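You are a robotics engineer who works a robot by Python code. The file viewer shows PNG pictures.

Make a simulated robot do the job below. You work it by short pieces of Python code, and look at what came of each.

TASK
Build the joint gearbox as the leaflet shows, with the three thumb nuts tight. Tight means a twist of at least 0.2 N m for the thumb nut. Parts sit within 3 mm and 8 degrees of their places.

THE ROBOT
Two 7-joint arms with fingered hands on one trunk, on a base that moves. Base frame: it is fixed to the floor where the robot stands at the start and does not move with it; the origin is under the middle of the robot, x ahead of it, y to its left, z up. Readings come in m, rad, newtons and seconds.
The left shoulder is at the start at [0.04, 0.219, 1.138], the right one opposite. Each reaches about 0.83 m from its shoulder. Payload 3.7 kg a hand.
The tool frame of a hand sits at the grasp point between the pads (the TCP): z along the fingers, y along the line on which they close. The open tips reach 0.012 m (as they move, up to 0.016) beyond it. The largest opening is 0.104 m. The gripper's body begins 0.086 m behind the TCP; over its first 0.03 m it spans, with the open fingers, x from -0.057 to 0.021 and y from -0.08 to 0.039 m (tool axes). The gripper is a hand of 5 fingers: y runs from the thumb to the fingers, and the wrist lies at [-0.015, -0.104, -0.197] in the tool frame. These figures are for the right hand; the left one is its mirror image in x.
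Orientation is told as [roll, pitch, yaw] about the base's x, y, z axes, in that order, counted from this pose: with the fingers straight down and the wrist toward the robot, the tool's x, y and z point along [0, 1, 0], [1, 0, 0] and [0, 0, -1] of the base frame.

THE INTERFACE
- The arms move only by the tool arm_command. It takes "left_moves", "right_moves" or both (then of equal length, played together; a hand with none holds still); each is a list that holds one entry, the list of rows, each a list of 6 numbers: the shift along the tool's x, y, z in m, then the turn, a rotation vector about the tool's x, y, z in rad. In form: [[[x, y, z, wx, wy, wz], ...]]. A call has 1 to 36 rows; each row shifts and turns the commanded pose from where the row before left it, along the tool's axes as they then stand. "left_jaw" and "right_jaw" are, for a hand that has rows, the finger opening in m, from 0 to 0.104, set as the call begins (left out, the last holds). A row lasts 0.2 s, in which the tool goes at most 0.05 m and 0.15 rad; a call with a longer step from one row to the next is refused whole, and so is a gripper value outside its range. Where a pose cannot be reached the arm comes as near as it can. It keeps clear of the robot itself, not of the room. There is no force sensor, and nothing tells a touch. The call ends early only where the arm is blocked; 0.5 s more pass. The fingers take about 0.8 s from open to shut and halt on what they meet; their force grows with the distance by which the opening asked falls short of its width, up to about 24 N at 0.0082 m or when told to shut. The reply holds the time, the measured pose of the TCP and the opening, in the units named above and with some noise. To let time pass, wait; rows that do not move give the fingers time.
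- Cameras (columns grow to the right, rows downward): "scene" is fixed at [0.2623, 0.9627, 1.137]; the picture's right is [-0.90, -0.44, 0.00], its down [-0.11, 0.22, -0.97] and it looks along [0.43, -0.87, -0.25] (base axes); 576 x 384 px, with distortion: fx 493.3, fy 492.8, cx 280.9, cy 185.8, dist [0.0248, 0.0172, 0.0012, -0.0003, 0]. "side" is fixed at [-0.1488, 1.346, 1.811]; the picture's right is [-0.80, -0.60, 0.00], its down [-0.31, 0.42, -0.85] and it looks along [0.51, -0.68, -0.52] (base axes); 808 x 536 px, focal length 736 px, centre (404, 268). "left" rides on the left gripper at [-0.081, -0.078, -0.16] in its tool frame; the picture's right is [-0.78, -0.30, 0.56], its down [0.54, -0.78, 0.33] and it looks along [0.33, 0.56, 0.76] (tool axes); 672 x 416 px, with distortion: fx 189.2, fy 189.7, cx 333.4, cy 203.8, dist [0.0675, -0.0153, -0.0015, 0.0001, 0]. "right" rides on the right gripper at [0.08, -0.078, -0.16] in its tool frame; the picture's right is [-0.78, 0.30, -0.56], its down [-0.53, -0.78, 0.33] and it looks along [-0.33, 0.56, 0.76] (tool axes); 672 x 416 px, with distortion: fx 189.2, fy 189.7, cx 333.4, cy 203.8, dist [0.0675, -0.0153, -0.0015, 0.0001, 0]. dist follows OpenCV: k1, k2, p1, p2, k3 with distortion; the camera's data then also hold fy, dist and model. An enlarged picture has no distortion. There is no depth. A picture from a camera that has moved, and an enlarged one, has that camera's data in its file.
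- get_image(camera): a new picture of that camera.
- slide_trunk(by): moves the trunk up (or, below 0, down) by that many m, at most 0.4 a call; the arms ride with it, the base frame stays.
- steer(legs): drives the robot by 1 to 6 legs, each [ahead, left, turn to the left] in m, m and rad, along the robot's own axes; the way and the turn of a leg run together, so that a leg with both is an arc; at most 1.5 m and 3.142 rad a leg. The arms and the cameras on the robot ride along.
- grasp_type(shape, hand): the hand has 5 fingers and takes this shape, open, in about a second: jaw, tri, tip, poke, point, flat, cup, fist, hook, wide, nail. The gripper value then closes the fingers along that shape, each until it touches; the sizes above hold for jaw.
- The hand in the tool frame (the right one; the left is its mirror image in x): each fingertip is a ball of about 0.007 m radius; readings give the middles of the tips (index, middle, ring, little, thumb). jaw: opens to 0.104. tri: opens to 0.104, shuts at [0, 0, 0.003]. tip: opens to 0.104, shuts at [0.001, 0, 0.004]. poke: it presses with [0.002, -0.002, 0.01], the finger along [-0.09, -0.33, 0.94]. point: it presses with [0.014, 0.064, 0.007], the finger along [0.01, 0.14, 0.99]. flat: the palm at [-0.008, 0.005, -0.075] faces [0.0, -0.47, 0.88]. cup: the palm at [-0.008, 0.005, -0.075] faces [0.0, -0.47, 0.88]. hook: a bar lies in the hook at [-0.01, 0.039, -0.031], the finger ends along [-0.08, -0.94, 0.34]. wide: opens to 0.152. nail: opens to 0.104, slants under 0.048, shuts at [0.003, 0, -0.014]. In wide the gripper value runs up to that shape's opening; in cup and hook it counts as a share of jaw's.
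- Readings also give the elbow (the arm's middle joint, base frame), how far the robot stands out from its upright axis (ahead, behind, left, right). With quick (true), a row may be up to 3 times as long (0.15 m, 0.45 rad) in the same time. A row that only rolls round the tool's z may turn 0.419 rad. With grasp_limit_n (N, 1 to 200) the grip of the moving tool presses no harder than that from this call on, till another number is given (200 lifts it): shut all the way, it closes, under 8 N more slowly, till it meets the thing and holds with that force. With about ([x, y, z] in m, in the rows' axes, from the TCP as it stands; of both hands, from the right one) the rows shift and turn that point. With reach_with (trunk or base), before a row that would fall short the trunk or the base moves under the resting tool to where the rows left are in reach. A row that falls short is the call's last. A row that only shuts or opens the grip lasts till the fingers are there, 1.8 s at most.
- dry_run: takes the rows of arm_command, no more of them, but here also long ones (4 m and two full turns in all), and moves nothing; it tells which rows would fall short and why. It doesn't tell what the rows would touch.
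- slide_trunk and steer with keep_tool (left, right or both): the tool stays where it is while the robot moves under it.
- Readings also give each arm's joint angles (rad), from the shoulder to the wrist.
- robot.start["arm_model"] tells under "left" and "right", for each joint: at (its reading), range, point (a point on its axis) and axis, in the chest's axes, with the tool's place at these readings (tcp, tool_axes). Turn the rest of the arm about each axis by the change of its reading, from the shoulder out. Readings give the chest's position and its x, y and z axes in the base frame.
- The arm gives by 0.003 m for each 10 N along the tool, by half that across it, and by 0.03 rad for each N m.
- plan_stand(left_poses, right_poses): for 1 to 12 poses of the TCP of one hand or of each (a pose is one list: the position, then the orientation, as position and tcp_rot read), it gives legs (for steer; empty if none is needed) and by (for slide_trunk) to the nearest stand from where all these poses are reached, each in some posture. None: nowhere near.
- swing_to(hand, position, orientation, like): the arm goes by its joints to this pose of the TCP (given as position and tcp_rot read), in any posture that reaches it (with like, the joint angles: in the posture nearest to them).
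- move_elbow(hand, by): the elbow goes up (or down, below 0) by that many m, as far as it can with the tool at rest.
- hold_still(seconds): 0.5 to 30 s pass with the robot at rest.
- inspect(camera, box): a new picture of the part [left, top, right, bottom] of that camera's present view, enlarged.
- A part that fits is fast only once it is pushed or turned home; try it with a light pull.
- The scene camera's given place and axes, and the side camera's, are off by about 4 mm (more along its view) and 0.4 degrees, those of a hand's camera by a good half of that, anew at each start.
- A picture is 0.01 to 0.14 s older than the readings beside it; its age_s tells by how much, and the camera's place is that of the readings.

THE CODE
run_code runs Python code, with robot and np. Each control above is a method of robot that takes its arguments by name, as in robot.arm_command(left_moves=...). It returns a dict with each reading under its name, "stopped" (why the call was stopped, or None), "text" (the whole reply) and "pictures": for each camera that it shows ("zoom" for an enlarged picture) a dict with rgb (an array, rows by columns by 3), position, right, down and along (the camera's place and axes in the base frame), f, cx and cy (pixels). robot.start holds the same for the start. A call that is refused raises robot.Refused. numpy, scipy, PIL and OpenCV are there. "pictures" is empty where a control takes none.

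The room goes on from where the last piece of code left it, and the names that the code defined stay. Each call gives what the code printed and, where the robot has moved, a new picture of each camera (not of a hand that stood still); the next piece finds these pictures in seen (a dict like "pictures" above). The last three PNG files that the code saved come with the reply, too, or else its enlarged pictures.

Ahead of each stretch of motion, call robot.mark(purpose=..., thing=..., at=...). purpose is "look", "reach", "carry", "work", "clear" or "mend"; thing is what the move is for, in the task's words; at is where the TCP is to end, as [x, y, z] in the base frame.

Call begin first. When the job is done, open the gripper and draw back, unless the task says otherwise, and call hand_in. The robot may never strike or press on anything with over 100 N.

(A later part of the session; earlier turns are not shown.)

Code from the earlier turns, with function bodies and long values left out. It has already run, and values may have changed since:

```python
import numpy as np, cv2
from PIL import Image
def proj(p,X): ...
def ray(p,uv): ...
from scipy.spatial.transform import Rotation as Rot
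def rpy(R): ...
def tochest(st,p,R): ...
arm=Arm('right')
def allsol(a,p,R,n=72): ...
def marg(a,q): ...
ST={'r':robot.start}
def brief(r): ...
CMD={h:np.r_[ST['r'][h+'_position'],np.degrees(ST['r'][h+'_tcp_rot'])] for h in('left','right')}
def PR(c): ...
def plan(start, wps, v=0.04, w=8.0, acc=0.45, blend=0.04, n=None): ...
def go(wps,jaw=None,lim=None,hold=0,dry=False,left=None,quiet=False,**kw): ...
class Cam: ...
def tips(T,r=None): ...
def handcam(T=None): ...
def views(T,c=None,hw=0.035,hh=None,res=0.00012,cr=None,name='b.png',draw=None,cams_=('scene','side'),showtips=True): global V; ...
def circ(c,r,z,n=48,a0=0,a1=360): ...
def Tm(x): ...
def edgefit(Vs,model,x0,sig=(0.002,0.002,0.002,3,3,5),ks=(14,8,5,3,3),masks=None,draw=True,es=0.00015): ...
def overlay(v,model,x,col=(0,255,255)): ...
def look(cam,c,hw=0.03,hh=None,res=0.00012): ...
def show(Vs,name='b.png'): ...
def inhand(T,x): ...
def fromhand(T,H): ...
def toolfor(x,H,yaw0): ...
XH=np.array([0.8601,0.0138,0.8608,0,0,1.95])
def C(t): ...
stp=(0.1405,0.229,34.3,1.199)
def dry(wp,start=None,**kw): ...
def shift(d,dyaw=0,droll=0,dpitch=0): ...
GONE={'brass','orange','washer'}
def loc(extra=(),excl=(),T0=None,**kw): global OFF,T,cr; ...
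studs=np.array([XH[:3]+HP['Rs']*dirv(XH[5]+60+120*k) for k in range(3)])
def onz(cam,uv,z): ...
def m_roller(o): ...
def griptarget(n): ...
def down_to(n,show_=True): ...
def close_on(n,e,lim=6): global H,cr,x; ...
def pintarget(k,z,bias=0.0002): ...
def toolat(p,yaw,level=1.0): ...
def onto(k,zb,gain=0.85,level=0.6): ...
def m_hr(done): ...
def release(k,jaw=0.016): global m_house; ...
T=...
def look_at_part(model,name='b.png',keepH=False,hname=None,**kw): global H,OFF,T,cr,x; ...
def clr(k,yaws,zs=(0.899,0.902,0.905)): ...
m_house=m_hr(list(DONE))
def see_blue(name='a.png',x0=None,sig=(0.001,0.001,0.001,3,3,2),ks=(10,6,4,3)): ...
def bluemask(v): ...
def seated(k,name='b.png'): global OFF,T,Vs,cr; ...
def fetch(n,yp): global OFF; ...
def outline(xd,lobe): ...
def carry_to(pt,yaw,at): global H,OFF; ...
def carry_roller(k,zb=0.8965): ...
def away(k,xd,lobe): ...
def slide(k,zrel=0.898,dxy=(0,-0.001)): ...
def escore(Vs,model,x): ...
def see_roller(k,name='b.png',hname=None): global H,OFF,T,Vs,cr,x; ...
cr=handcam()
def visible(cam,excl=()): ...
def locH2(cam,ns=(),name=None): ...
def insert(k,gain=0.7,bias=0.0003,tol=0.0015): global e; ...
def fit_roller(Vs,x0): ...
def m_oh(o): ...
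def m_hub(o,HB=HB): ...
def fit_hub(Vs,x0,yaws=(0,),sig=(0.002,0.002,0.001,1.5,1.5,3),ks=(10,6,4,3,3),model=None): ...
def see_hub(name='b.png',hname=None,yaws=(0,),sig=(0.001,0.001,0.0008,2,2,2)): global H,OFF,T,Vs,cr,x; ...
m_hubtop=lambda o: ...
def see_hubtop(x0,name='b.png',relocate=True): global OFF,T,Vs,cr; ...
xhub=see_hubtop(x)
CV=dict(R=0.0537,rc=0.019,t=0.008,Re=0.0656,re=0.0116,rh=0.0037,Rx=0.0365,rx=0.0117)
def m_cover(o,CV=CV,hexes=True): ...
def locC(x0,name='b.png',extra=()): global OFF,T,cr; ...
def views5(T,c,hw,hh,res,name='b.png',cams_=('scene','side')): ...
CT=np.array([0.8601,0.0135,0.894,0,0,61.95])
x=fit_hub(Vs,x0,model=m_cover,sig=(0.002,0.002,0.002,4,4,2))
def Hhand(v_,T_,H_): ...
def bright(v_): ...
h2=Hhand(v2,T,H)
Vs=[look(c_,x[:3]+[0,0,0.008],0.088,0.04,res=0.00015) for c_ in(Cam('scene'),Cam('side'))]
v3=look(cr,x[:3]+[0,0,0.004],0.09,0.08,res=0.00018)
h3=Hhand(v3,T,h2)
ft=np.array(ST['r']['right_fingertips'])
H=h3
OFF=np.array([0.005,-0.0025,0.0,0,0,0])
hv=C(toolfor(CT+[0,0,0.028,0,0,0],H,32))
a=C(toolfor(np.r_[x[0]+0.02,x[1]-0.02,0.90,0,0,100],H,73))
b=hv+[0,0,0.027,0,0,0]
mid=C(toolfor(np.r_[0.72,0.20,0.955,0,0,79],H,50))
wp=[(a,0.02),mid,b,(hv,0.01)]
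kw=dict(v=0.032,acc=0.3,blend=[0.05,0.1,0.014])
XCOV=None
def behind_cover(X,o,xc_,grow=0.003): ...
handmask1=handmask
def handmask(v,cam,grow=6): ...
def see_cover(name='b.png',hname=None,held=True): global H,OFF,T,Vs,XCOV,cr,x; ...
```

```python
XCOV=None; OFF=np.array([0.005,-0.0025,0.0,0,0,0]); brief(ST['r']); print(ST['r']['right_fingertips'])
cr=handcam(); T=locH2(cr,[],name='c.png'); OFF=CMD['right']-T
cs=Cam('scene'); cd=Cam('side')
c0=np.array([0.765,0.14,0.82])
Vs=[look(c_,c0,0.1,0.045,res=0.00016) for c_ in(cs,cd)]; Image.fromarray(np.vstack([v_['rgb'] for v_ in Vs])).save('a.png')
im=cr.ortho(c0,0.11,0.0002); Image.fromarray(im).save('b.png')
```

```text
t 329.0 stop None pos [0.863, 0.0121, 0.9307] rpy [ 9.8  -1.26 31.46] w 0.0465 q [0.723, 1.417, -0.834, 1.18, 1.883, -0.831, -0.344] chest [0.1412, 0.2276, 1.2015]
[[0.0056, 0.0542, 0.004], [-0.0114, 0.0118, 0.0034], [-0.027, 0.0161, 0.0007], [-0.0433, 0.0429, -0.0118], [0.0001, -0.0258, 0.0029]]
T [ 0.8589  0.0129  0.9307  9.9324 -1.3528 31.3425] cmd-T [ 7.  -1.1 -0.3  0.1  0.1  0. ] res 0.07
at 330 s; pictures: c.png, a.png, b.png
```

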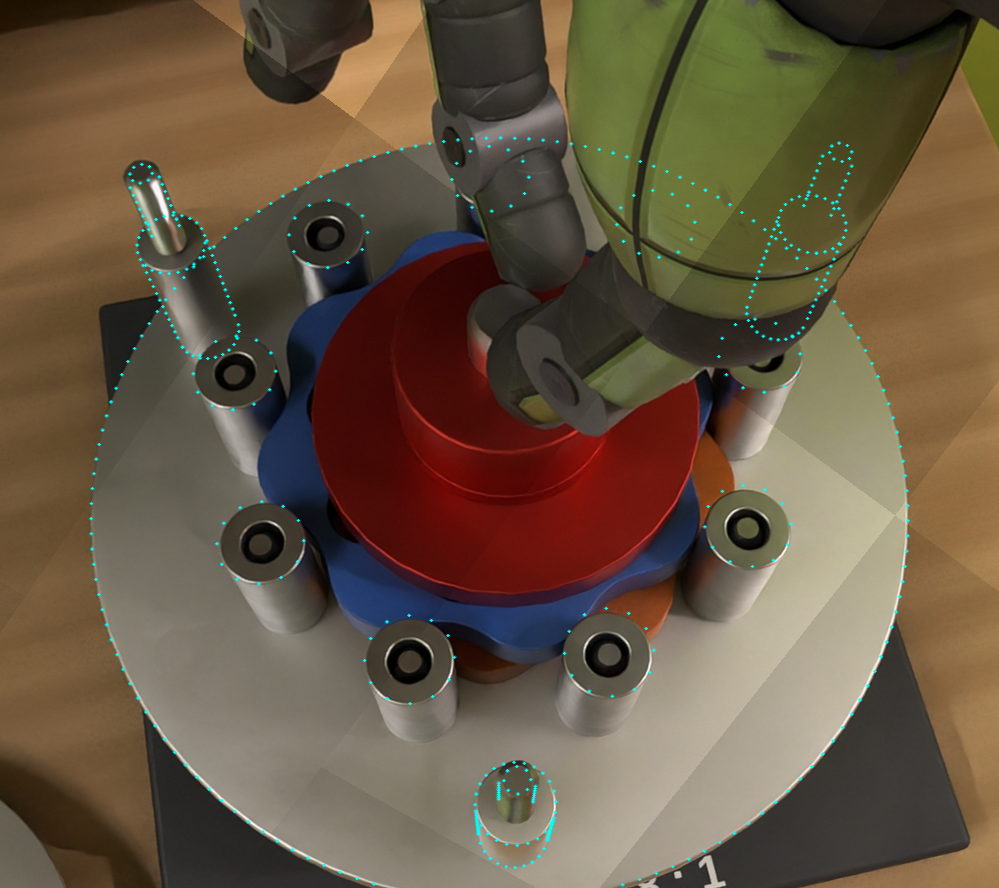

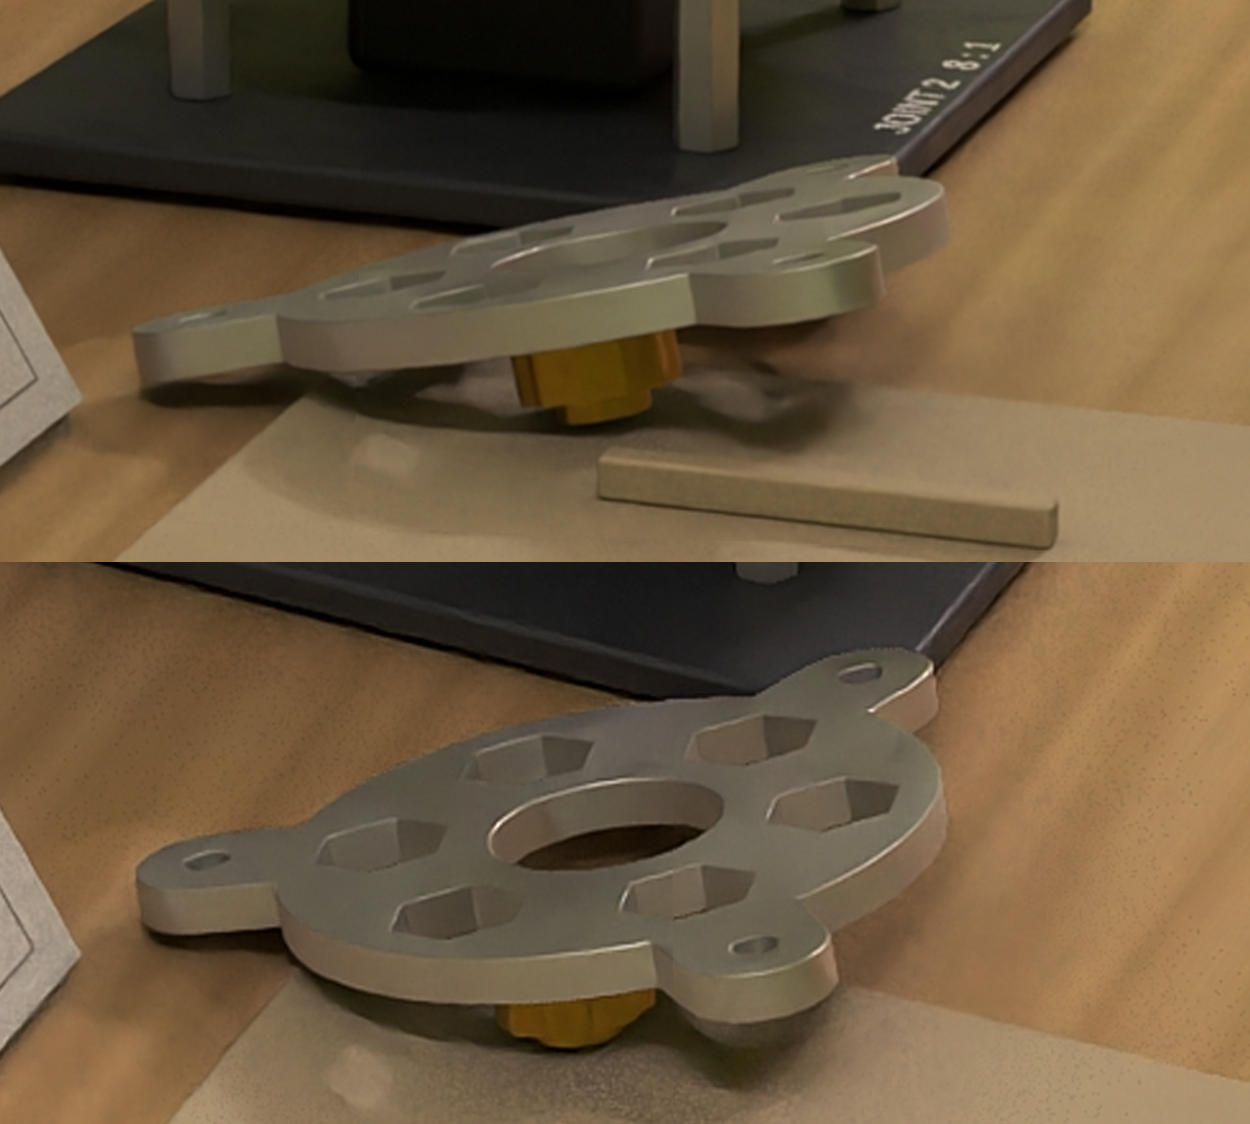

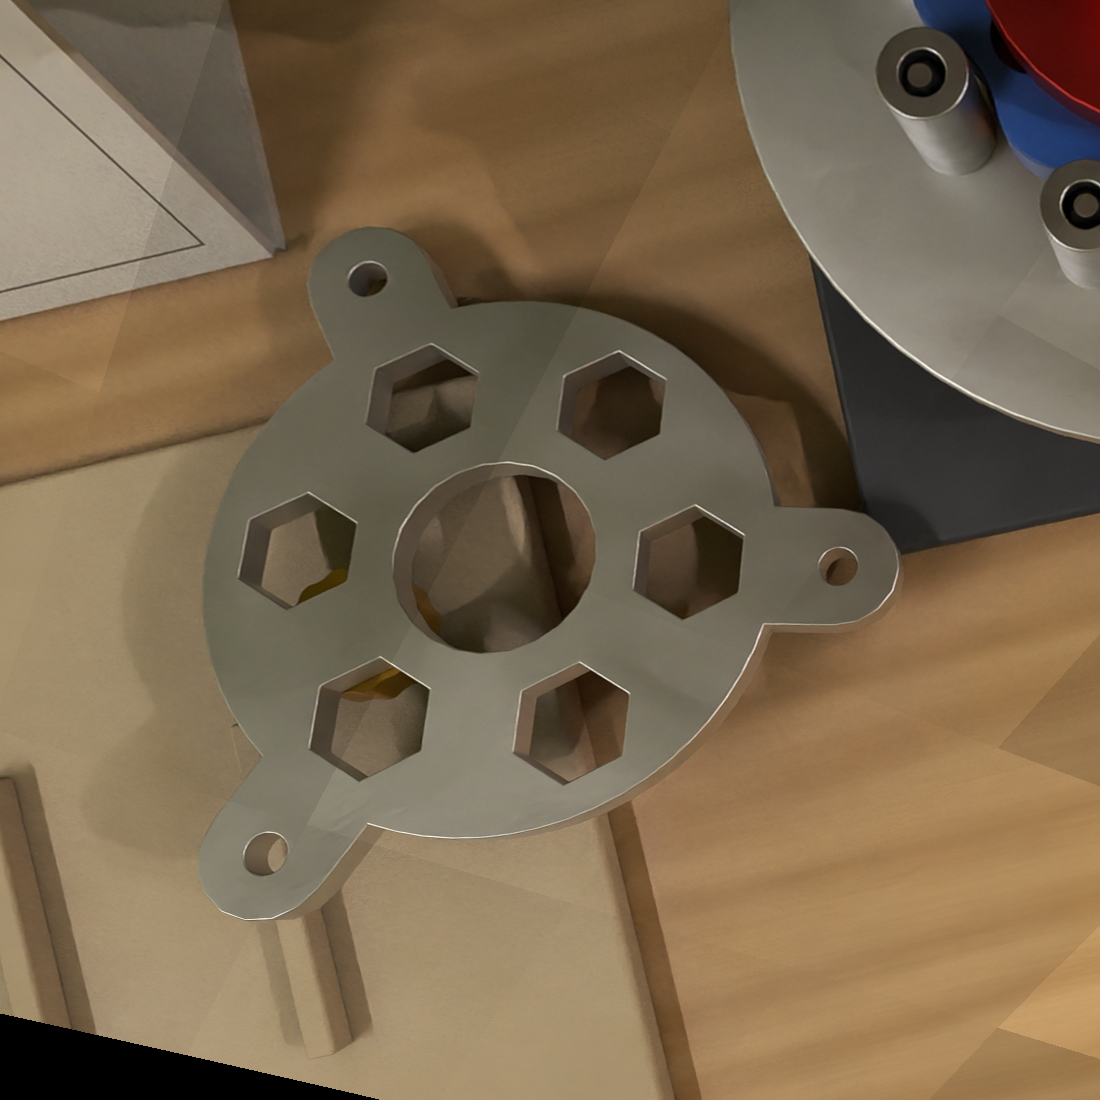

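```python
Vs=[look(c_,c0+[0.003,0.01,0.003],0.092,hh_,res=0.00016) for c_,hh_ in((cr,0.08),(cs,0.03),(cd,0.04))]
def tri2(rays):
    A=np.zeros((3,3)); b=np.zeros(3)
    for o,d in rays: d=d/np.linalg.norm(d); Pm=np.eye(3)-np.outer(d,d); A+=Pm; b+=Pm@o
    return np.linalg.solve(A,b)
vs_=look(cd,c0,0.1,0.045,res=0.00016)
E=[]
for (u,w),(a,b) in zip([(368,279),(265,853),(838,566)],[(207,860-562),(755,945-562),(860,672-562)]):
    X=np.array([c0[0]-(w-550)*0.0002,c0[1]-(u-550)*0.0002,c0[2]]); E.append(tri2([(cr.o,X-cr.o),(cd.o,ray(vs_,np.array([a,b],float)))]))
E=np.array(E); print(E,[np.linalg.norm(E[i]-E[i-1]) for i in range(3)])
cen=E.mean(0); nrm=np.cross(E[1]-E[0],E[2]-E[0]); nrm/=np.linalg.norm(nrm)*np.sign(nrm[2]); ex=E[2]-cen; ex/=np.linalg.norm(ex)
xc=np.r_[cen-0.008*nrm,Rot.from_matrix(np.c_[ex,np.cross(nrm,ex),nrm]).as_euler('xyz',degrees=True)]
xc=fit_hub(Vs,xc,model=m_cover,sig=(0.001,0.001,0.001,1,1,1)); p_,Q_=Tm(xc); print('normal',Q_[:,2],np.degrees(np.arccos(Q_[2,2])))
Image.fromarray(np.vstack([v_['rgb'] for v_ in Vs[1:]])).save('a.png'); show(Vs[:1],'b.png')
Vh=[look(c_,XH[:3]+[0,0,0.025],0.085,0.045,res=0.00018) for c_ in(cs,cd)]
print('housing',(edgefit(Vh,m_house,XH,sig=(0.001,0.001,0.001,0.3,0.3,0.5),ks=(6,4,3))-XH)*[1e3,1e3,1e3,1,1,1])
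xx=see_hubtop(xhub,name='c.png',relocate=False)
```

```text
[[0.8198 0.1789 0.8154]
 [0.7095 0.1806 0.8444]
 [0.7616 0.0813 0.824 ]] [np.float64(0.11399199034100771), np.float64(0.11403326101186677), np.float64(0.11403754707998262)]
fit [  0.7616   0.1476   0.8202 -14.7142   3.6413 -91.7848] 0.926
normal [ 0.252  -0.0693  0.9653] 15.148402918766847
housing [-0.3027  0.156  -0.2242 -0.0433  0.0642 -0.0353]
fit [  0.86     0.0127   0.8631  -0.0233  -0.219  -12.2114] 0.949
 hub off [-0.0939 -1.0736] z 0.8630842171693817
at 330 s; pictures: a.png, b.png, c.png
```

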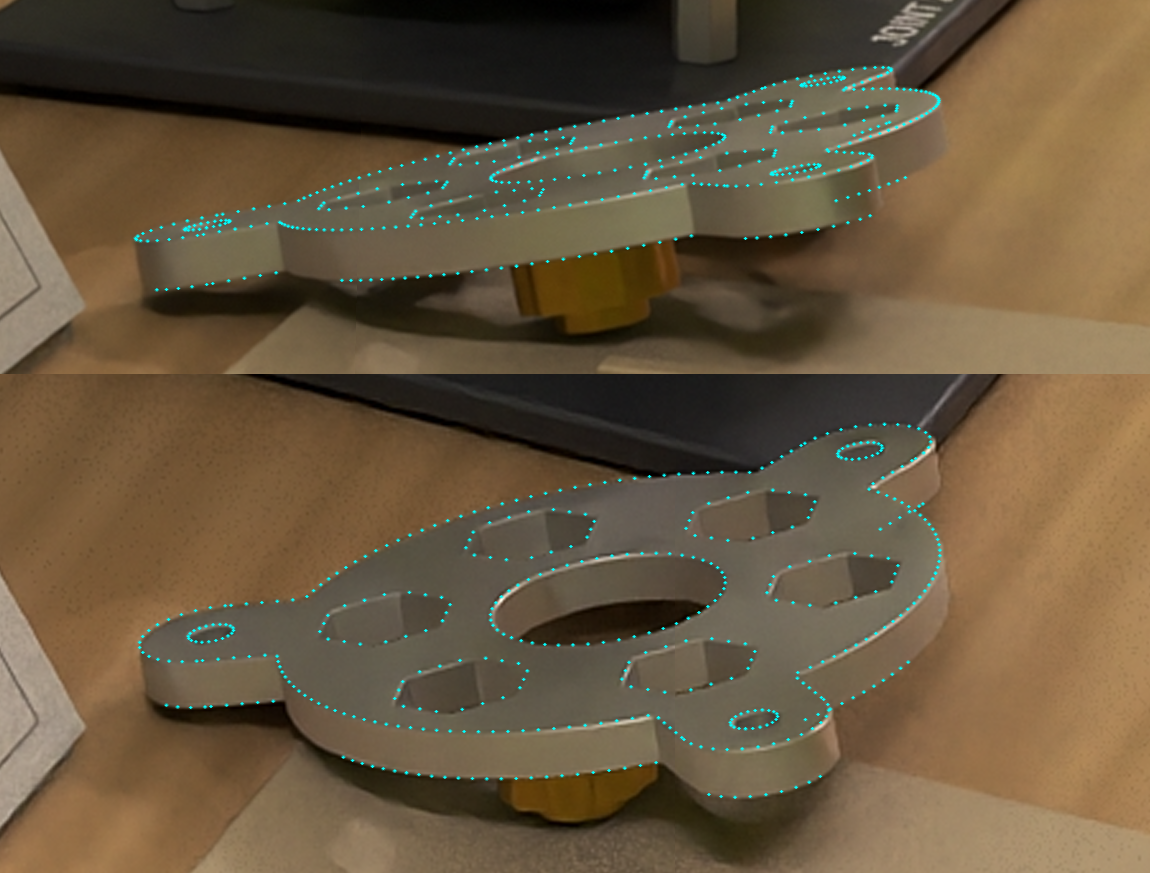

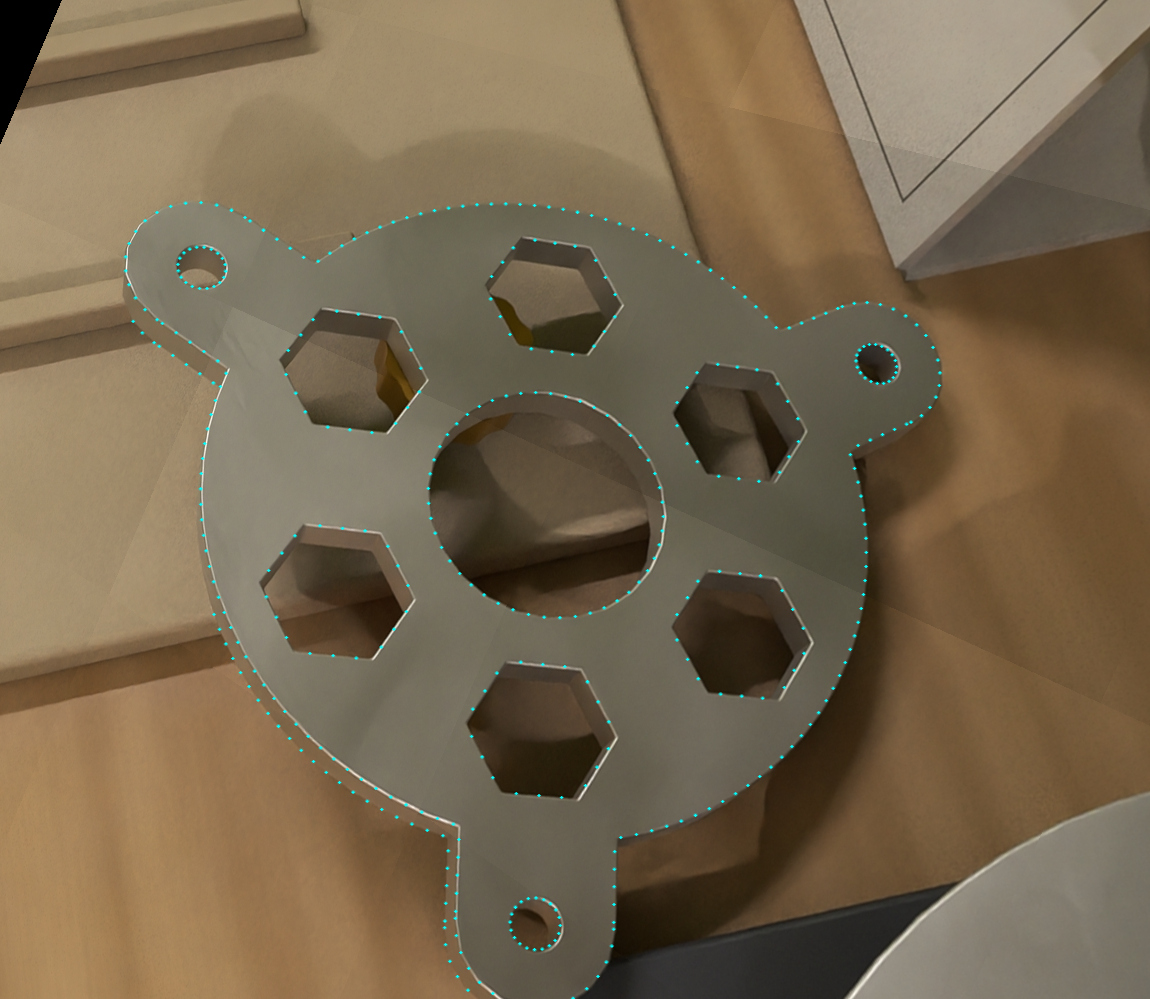

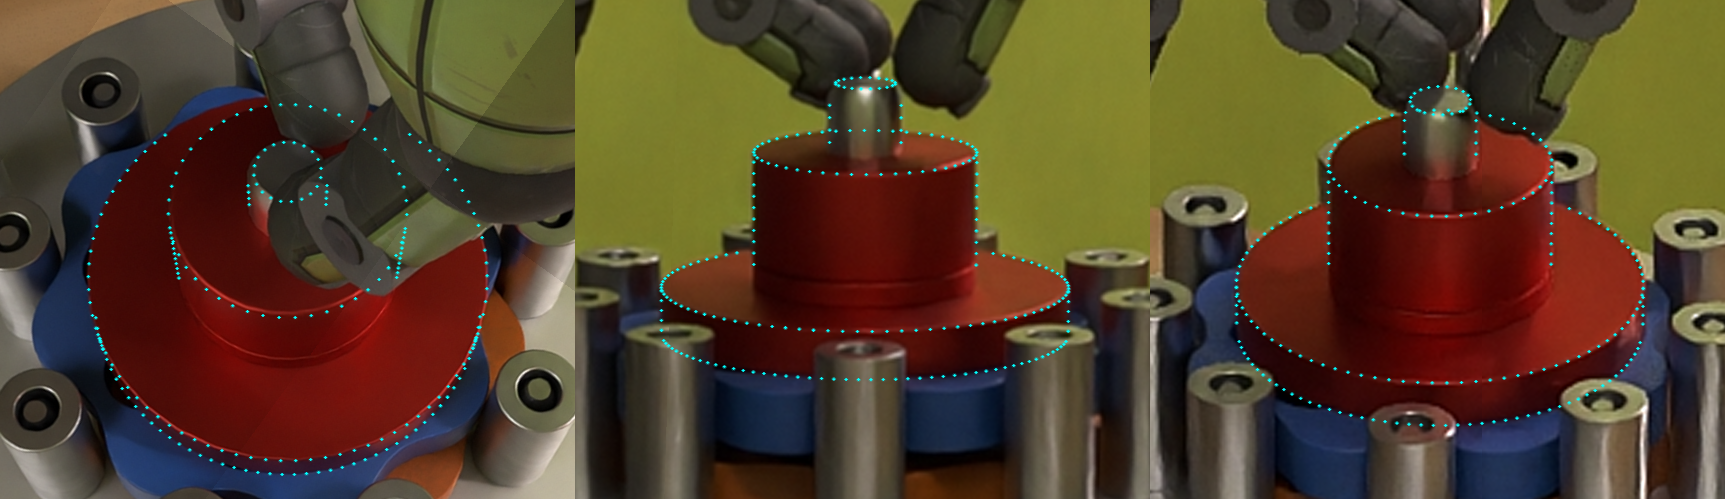

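```python
def covergrip(xc_,back=0.0,xt=-0.0143,zt=0.005):
    p1,Q1=Tm(xc_); R=Q1@np.array([[0,-1,0],[-1,0,0],[0,0,-1.]]).T@Rot.from_euler('x',PITCH,degrees=True).as_matrix()
    return np.r_[p1+Q1@[xt,0,zt+back],np.degrees(rpy(R))]
PITCH=-1.0
G_=covergrip(xc); pG,RG=PR(G_); tp=np.array([[0.0085,0.0455,0.004],[-0.0085,0.0455,0.004],[0,-0.0465,0.0025]])
print(G_,(((tp@RG.T+pG)-p_)@Q_*1e3).round(1))
Hn=inhand(G_,xc); CT2=np.array([0.8601,0.0135,0.894,0,0,181.95]); PL=toolfor(CT2,Hn,2); print(PL)
OFF=np.array([0.005,-0.002,-0.0003,0,0,0])
a=shift([0,0,0.035]); b=C(covergrip(xc,0.11)); hv=C(covergrip(xc,0.03))
print(dry([a,b,hv,C(G_)],v=0.045))
for nm,c_ in(('grip',G_),('place',PL)):
    p1,R1=PR(c_); pc,Rc=tochest(stp,p1,R1); q=allsol(arm,pc,Rc,n=48); q=q[q[:,5]<0]; print(nm,len(q),q[marg(arm,q).argmax()].round(2) if len(q) else None,marg(arm,q).max() if len(q) else None)
print(arm.lo,arm.hi)
```

```text
[ 0.7634  0.1615  0.8259 14.7325 -4.6085 87.9604] [[-59.9  -8.5   1.8]
 [-59.9   8.5   1.8]
 [ 32.1  -0.    1.7]]
[ 0.8744  0.014   0.899   0.     -1.      1.95  ]
(12, 'every row is in reach')
grip 36 [ 0.8   0.99 -0.89  0.94  2.04 -1.28 -1.23] 0.7250863826943481
place 47 [ 1.17  1.41 -1.44  1.43  1.05 -0.79  0.84] 1.083356187804507
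[-1.1519 -0.4014 -2.5656  0.0349 -2.8623 -2.0071 -3.002 ] [2.9671 2.5656 2.5656 2.5133 2.8623 2.0071 3.002 ]
at 330 s; pictures: scene, side
```

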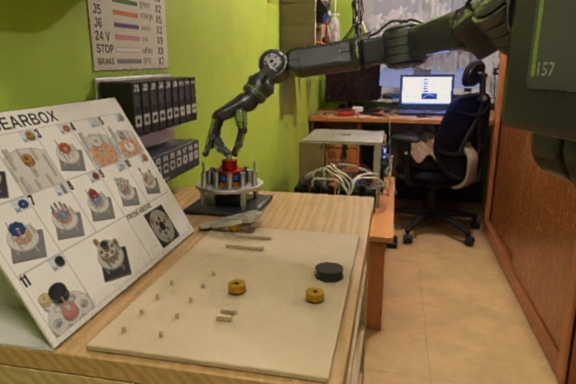

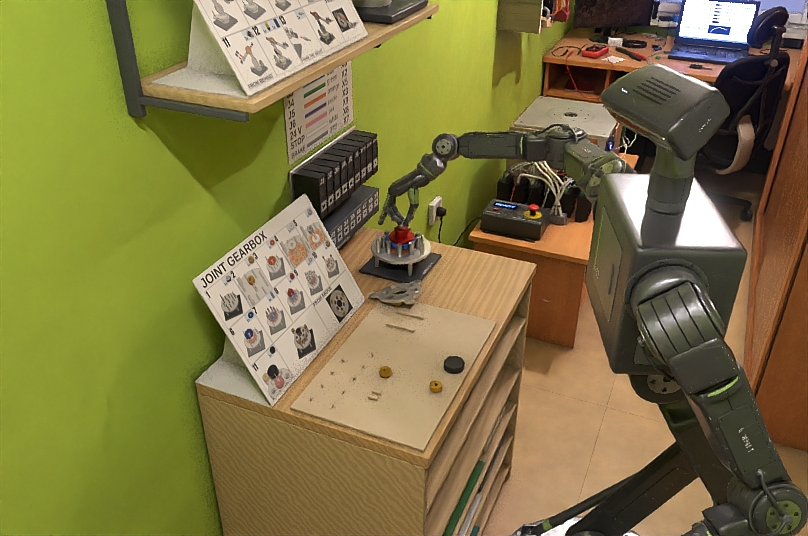

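```python
robot.mark(purpose='mend',thing='cover',at=[float(v) for v in G_[:3]])
ST['r']=robot.grasp_type(shape='tri',hand='right')
GONE.add('nutA')
b=C(covergrip(xc,0.12)); hv=C(covergrip(xc,0.024))
go([(a,0.03),b,(hv,0.022)],v=0.04,blend=[0.02,0.05],jaw=0.085,hold=2)
v=locC(xc,name='a.png')
def rel(T_,xc_):
    p1,Q1=Tm(xc_); t=((tips(T_)-p1)@Q1*1e3); print('tips in cover frame\n',t[[0,1,4]].round(1),'want',covergrip(xc_).round(4)); return t
t=rel(T,xc)
```

```text
t 334.7 stop None pos [0.7755, 0.1607, 0.8485] rpy [14.61 -4.58 87.83] w 0.0854 q [0.817, 0.974, -0.803, 0.908, 1.969, -1.356, -1.204] chest [0.141, 0.2286, 1.2009]
  rows 15 cmd [ 0.7744  0.1579  0.8488 14.7325 -4.6085 87.9604] tips [[0.0085, 0.0491, 0.0043], [-0.0084, 0.0493, 0.0043], [0.0001, -0.0505, 0.0029]]
T [ 0.7696  0.163   0.8493 14.7555 -4.7829 87.9225] cmd-T [ 4.7812 -5.1624 -0.4974 -0.023   0.1744  0.0379] ['cap', 'nutB', 'nutC']
tips in cover frame
 [[-66.7  -8.4  25.7]
 [-66.9   8.5  25.7]
 [ 33.    0.   25.1]] want [ 0.7634  0.1615  0.8259 14.7325 -4.6085 87.9604]
at 335 s; pictures: scene, right, side, a.png
```

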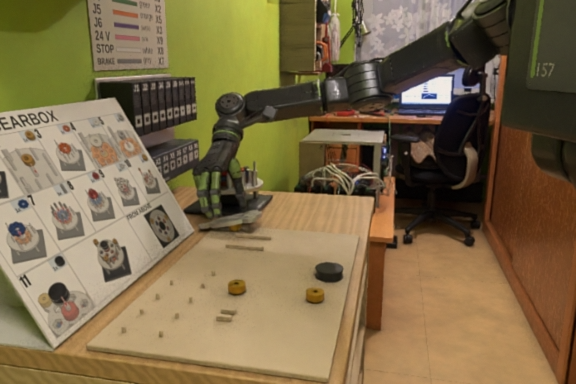

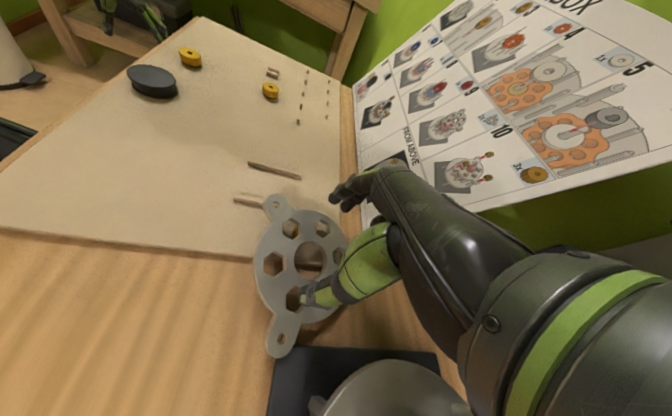

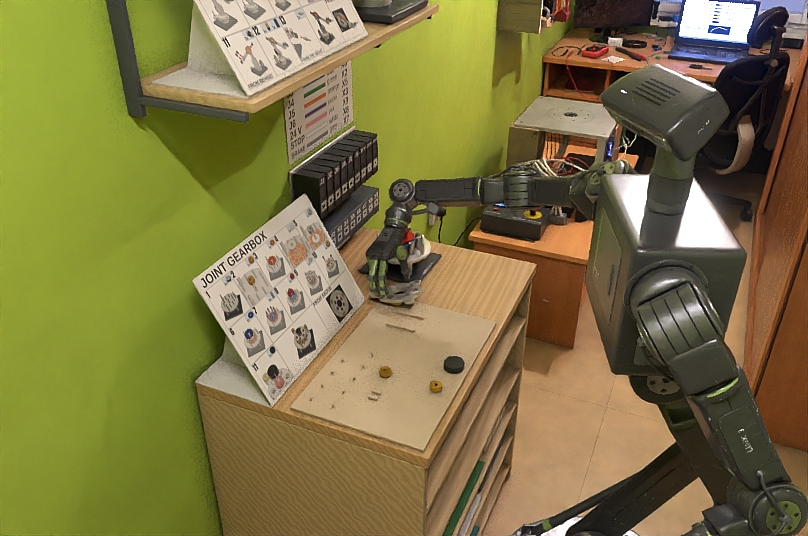

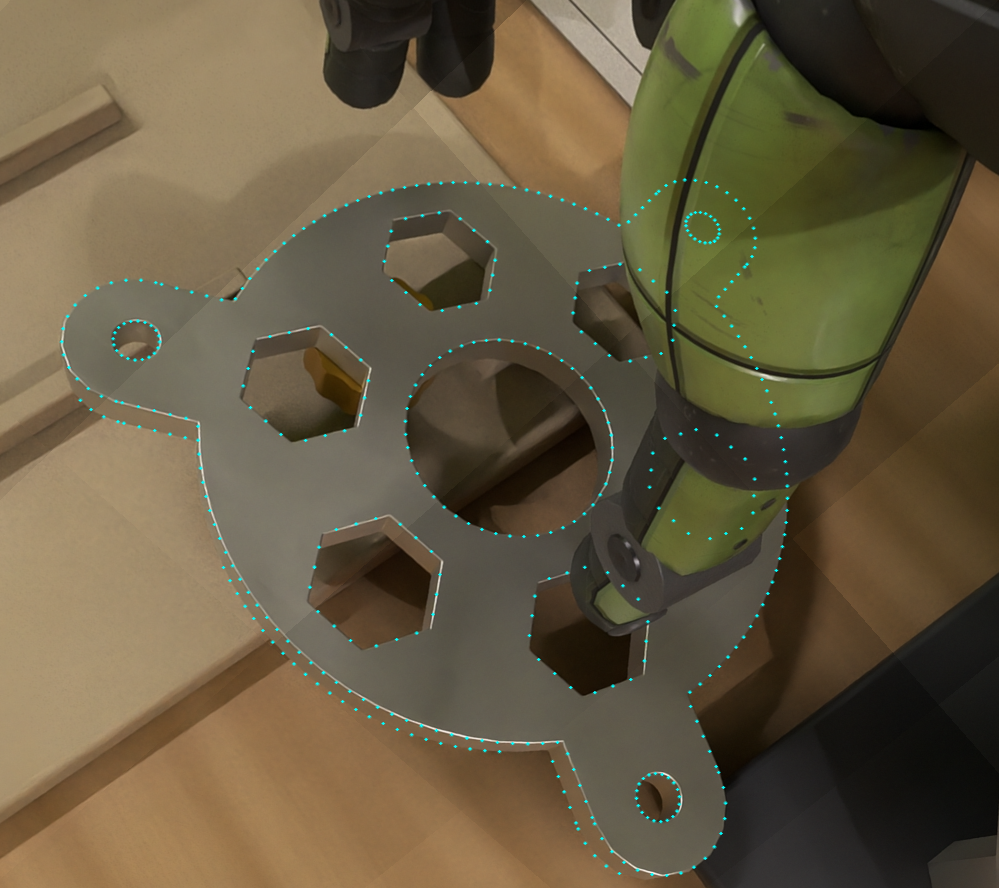

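```python
go([shift(Q_@[0.002,0,-0.0105])],v=0.007,hold=1,quiet=True); v=locC(xc,name='a.png'); t=rel(T,xc)
views(T,tips(T)[4],hw=0.03,hh=0.03,res=0.00012,cr=cr)
```

```text
T [ 0.766   0.1611  0.8388 14.7823 -4.7047 87.8857] cmd-T [ 5.674  -4.5516 -0.2954 -0.0498  0.0962  0.0746] ['cap', 'nutB', 'nutC']
tips in cover frame
 [[-64.   -9.1  14.8]
 [-64.2   7.8  14.8]
 [ 35.6  -0.8  14.3]] want [ 0.7634  0.1615  0.8259 14.7325 -4.6085 87.9604]
at 336 s; pictures: scene, right, side, a.png, b.png
```

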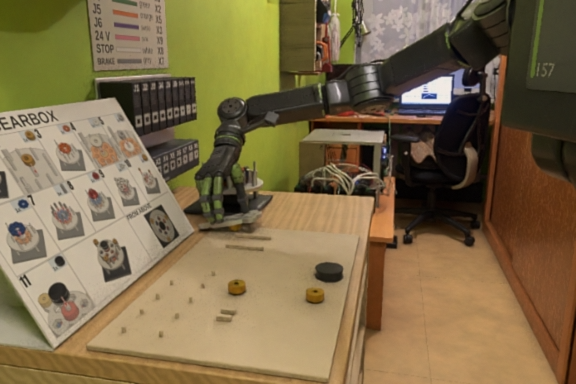

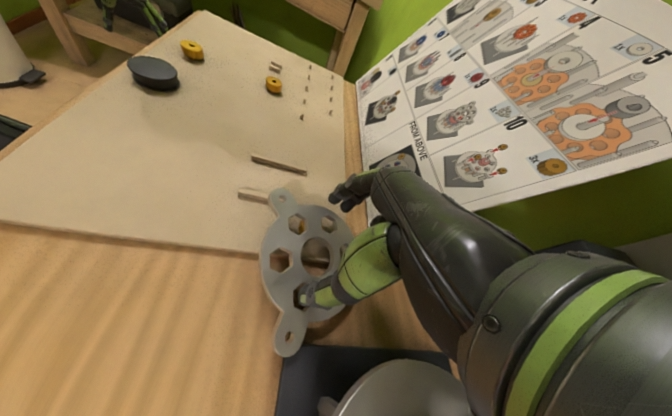

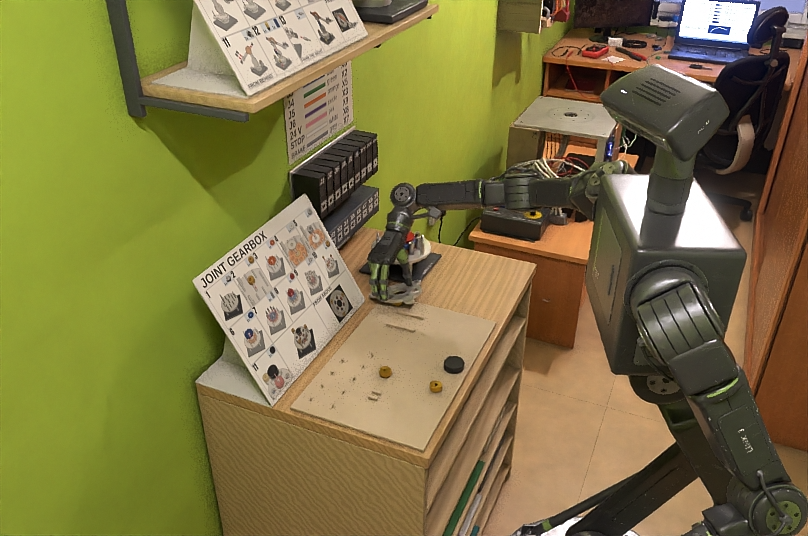

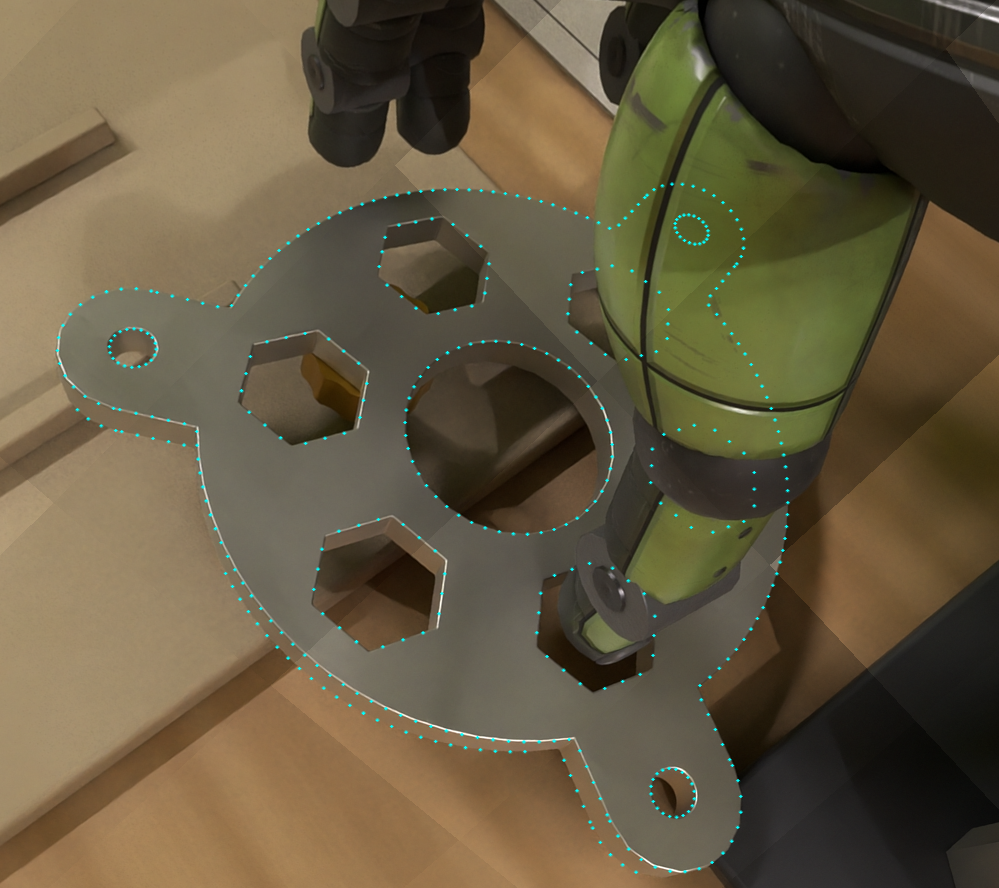

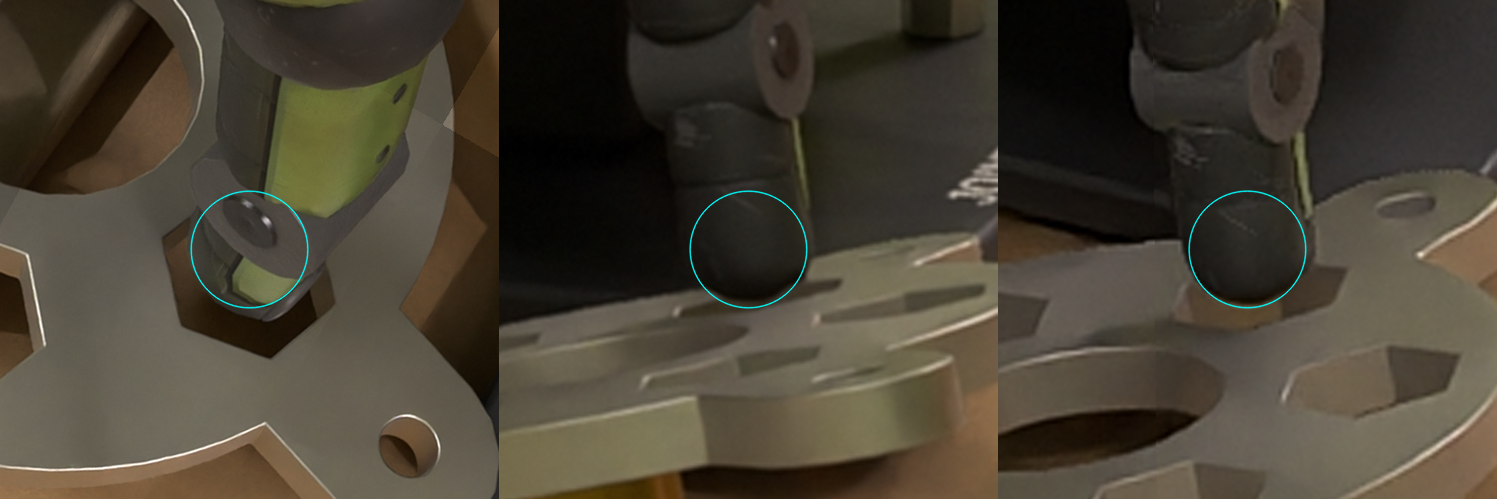

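```python
go([shift(Q_@[-0.0003,0.0004,-0.0128])],v=0.006,hold=1,quiet=True); v=locC(xc,name='a.png'); t=rel(T,xc)
Vs=[look(c_,xc[:3]+[0,0,0.01],0.092,hh_,res=0.00016) for c_,hh_ in((Cam('scene'),0.03),(Cam('side'),0.04))]
for v_ in Vs: overlay(v_,m_cover,xc)
Image.fromarray(np.vstack([v_['rgb'] for v_ in Vs])).save('b.png')
```

```text
T [ 0.7627  0.162   0.8259 14.7291 -4.7143 87.8421] cmd-T [ 6.1219 -4.2115  0.2473  0.0034  0.1059  0.1183] ['cap', 'nutB', 'nutC']
tips in cover frame
 [[-63.9  -9.    1.4]
 [-64.1   7.9   1.4]
 [ 35.7  -0.8   0.8]] want [ 0.7634  0.1615  0.8259 14.7325 -4.6085 87.9604]
at 337 s; pictures: scene, right, side, a.png, b.png
```

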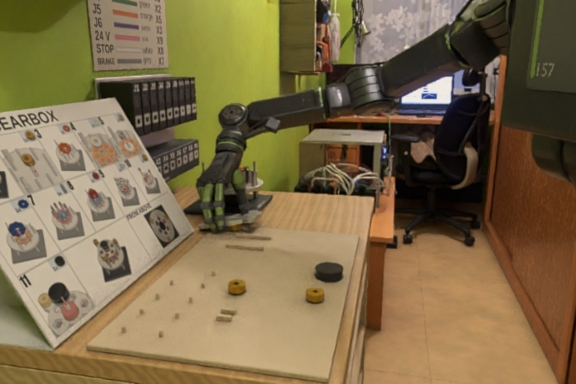

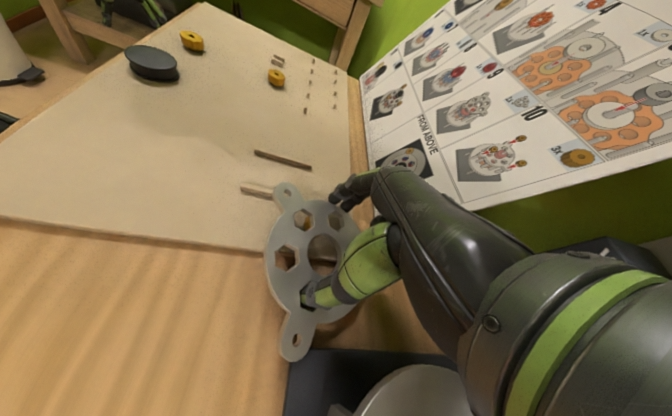

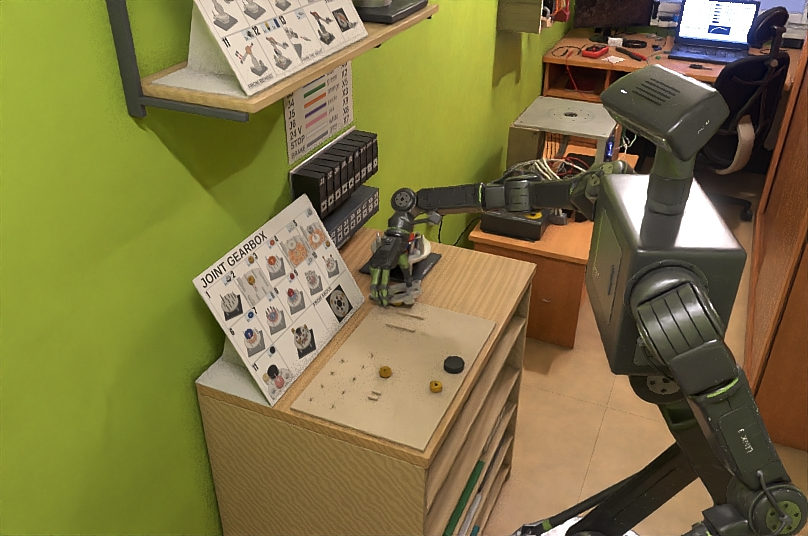

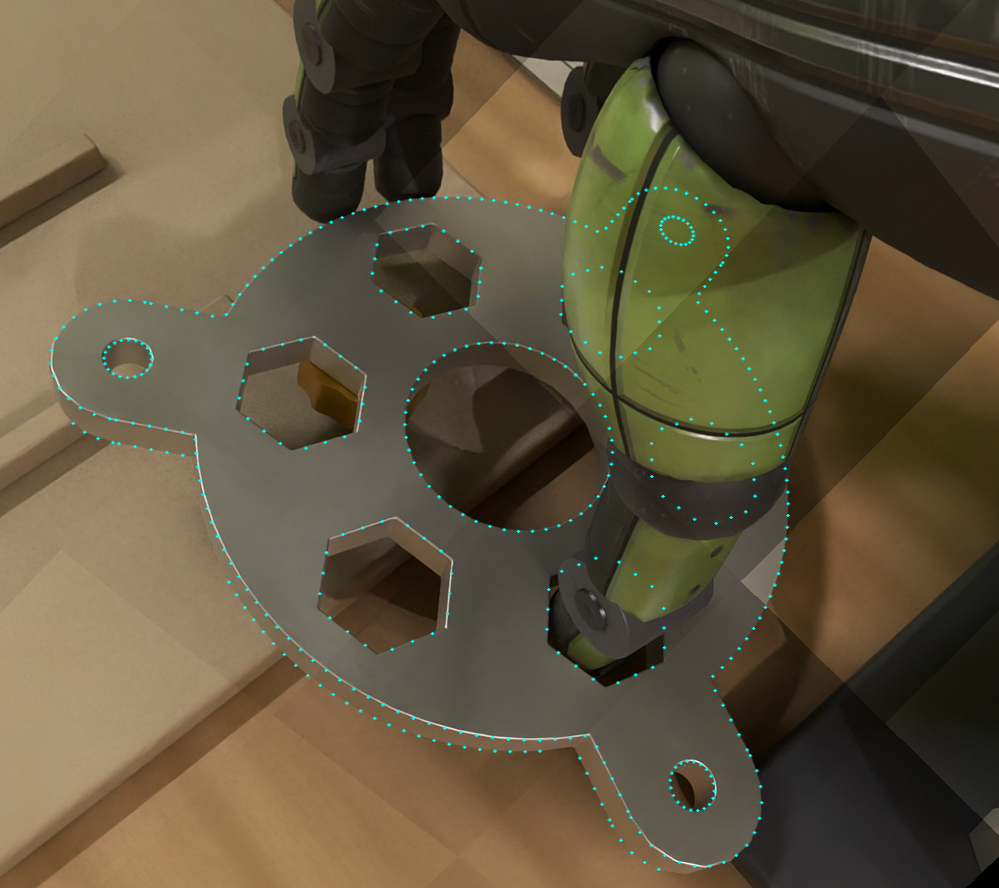

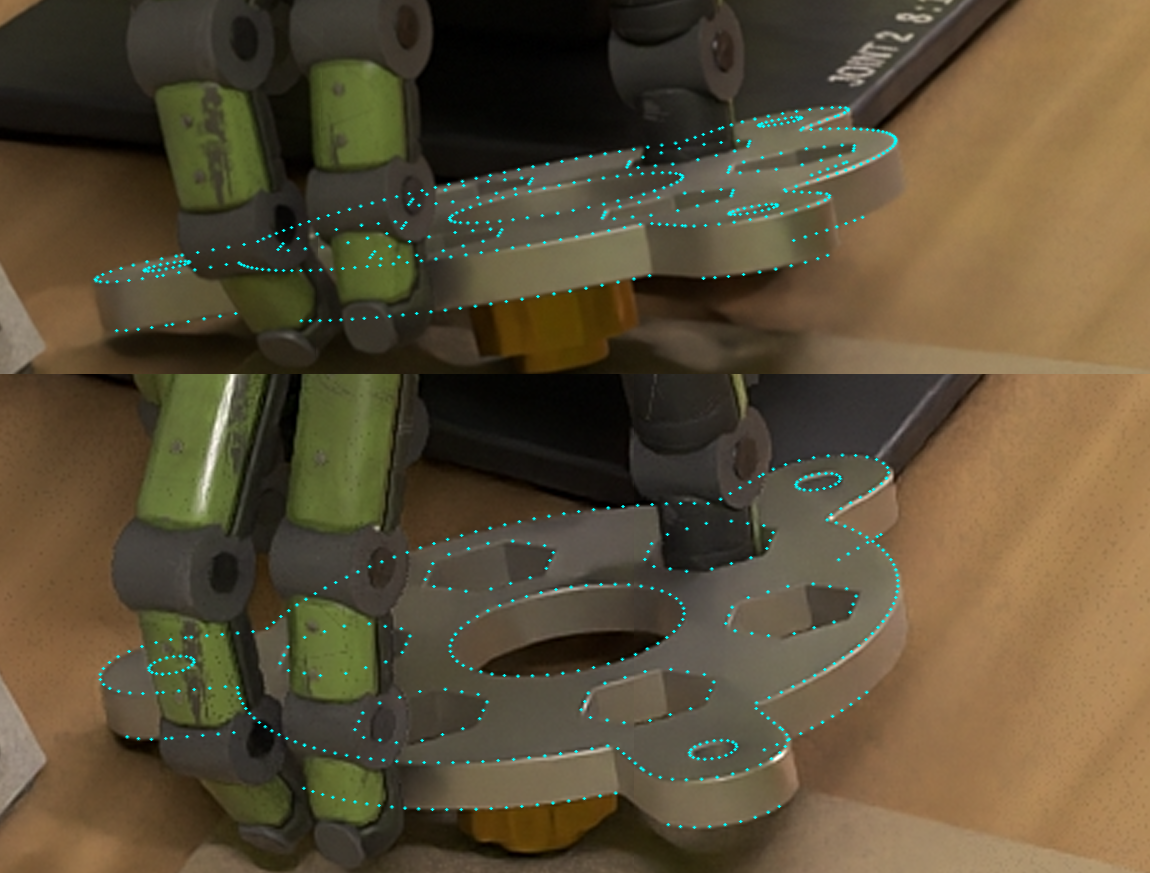

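```python
r=go([],hold=1,jaw=0.0,lim=16); Tg=T.copy(); H=inhand(T,xc)
cr=handcam(T); v=look(cr,xc[:3]+[0,0,0.004],0.09,0.08,res=0.00018); H=Hhand(v,T,H)
ft=np.array(ST['r']['right_fingertips'])[[0,1,4]]; print(((ft-H[0])@H[1]*1e3).round(1))
go([shift([0,0,0.014])],v=0.007,hold=1,quiet=True)
T=CMD['right']-OFF; cr=handcam(T); v=look(cr,fromhand(T,H)[:3]+[0,0,0.004],0.09,0.08,res=0.00018); H=Hhand(v,T,H); overlay(v,m_cover,fromhand(T,H)); show([v],'a.png')
ft=np.array(ST['r']['right_fingertips'])[[0,1,4]]; print(((ft-H[0])@H[1]*1e3).round(1),ST['r']['right_gripper_width'])
Vs=[look(c_,xc[:3]+[0,0,0.012],0.092,hh_,res=0.00016) for c_,hh_ in((Cam('scene'),0.035),(Cam('side'),0.045))]
Image.fromarray(np.vstack([v_['rgb'] for v_ in Vs])).save('b.png')
```

```text
t 338.1 stop None pos [0.7695, 0.1606, 0.8252] rpy [14.61 -4.58 87.83] w 0.0786 q [0.768, 0.958, -0.794, 0.897, 1.972, -1.323, -1.241] chest [0.1411, 0.2284, 1.2009]
  rows 1 cmd [ 0.7689  0.1578  0.8261 14.7325 -4.6085 87.9604] tips [[0.0092, 0.0448, 0.0041], [-0.0095, 0.0453, 0.0041], [0.0001, -0.0459, 0.0036]]
[ -0.7603 -13.8922   4.4879] [ 0.0006  0.0199 -0.9998]
[[-58.7 -10.    1.6]
 [-59.2   8.7   1.6]
 [ 32.   -0.8   0.3]]
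[ -1.1765 -13.8974   4.4453] [-0.0011  0.0202 -0.9998]
[[-57.6 -10.1   1.4]
 [-59.1   8.6   1.5]
 [ 31.5  -0.3   0.5]] 0.0769
at 339 s; pictures: scene, right, side, a.png, b.png
```

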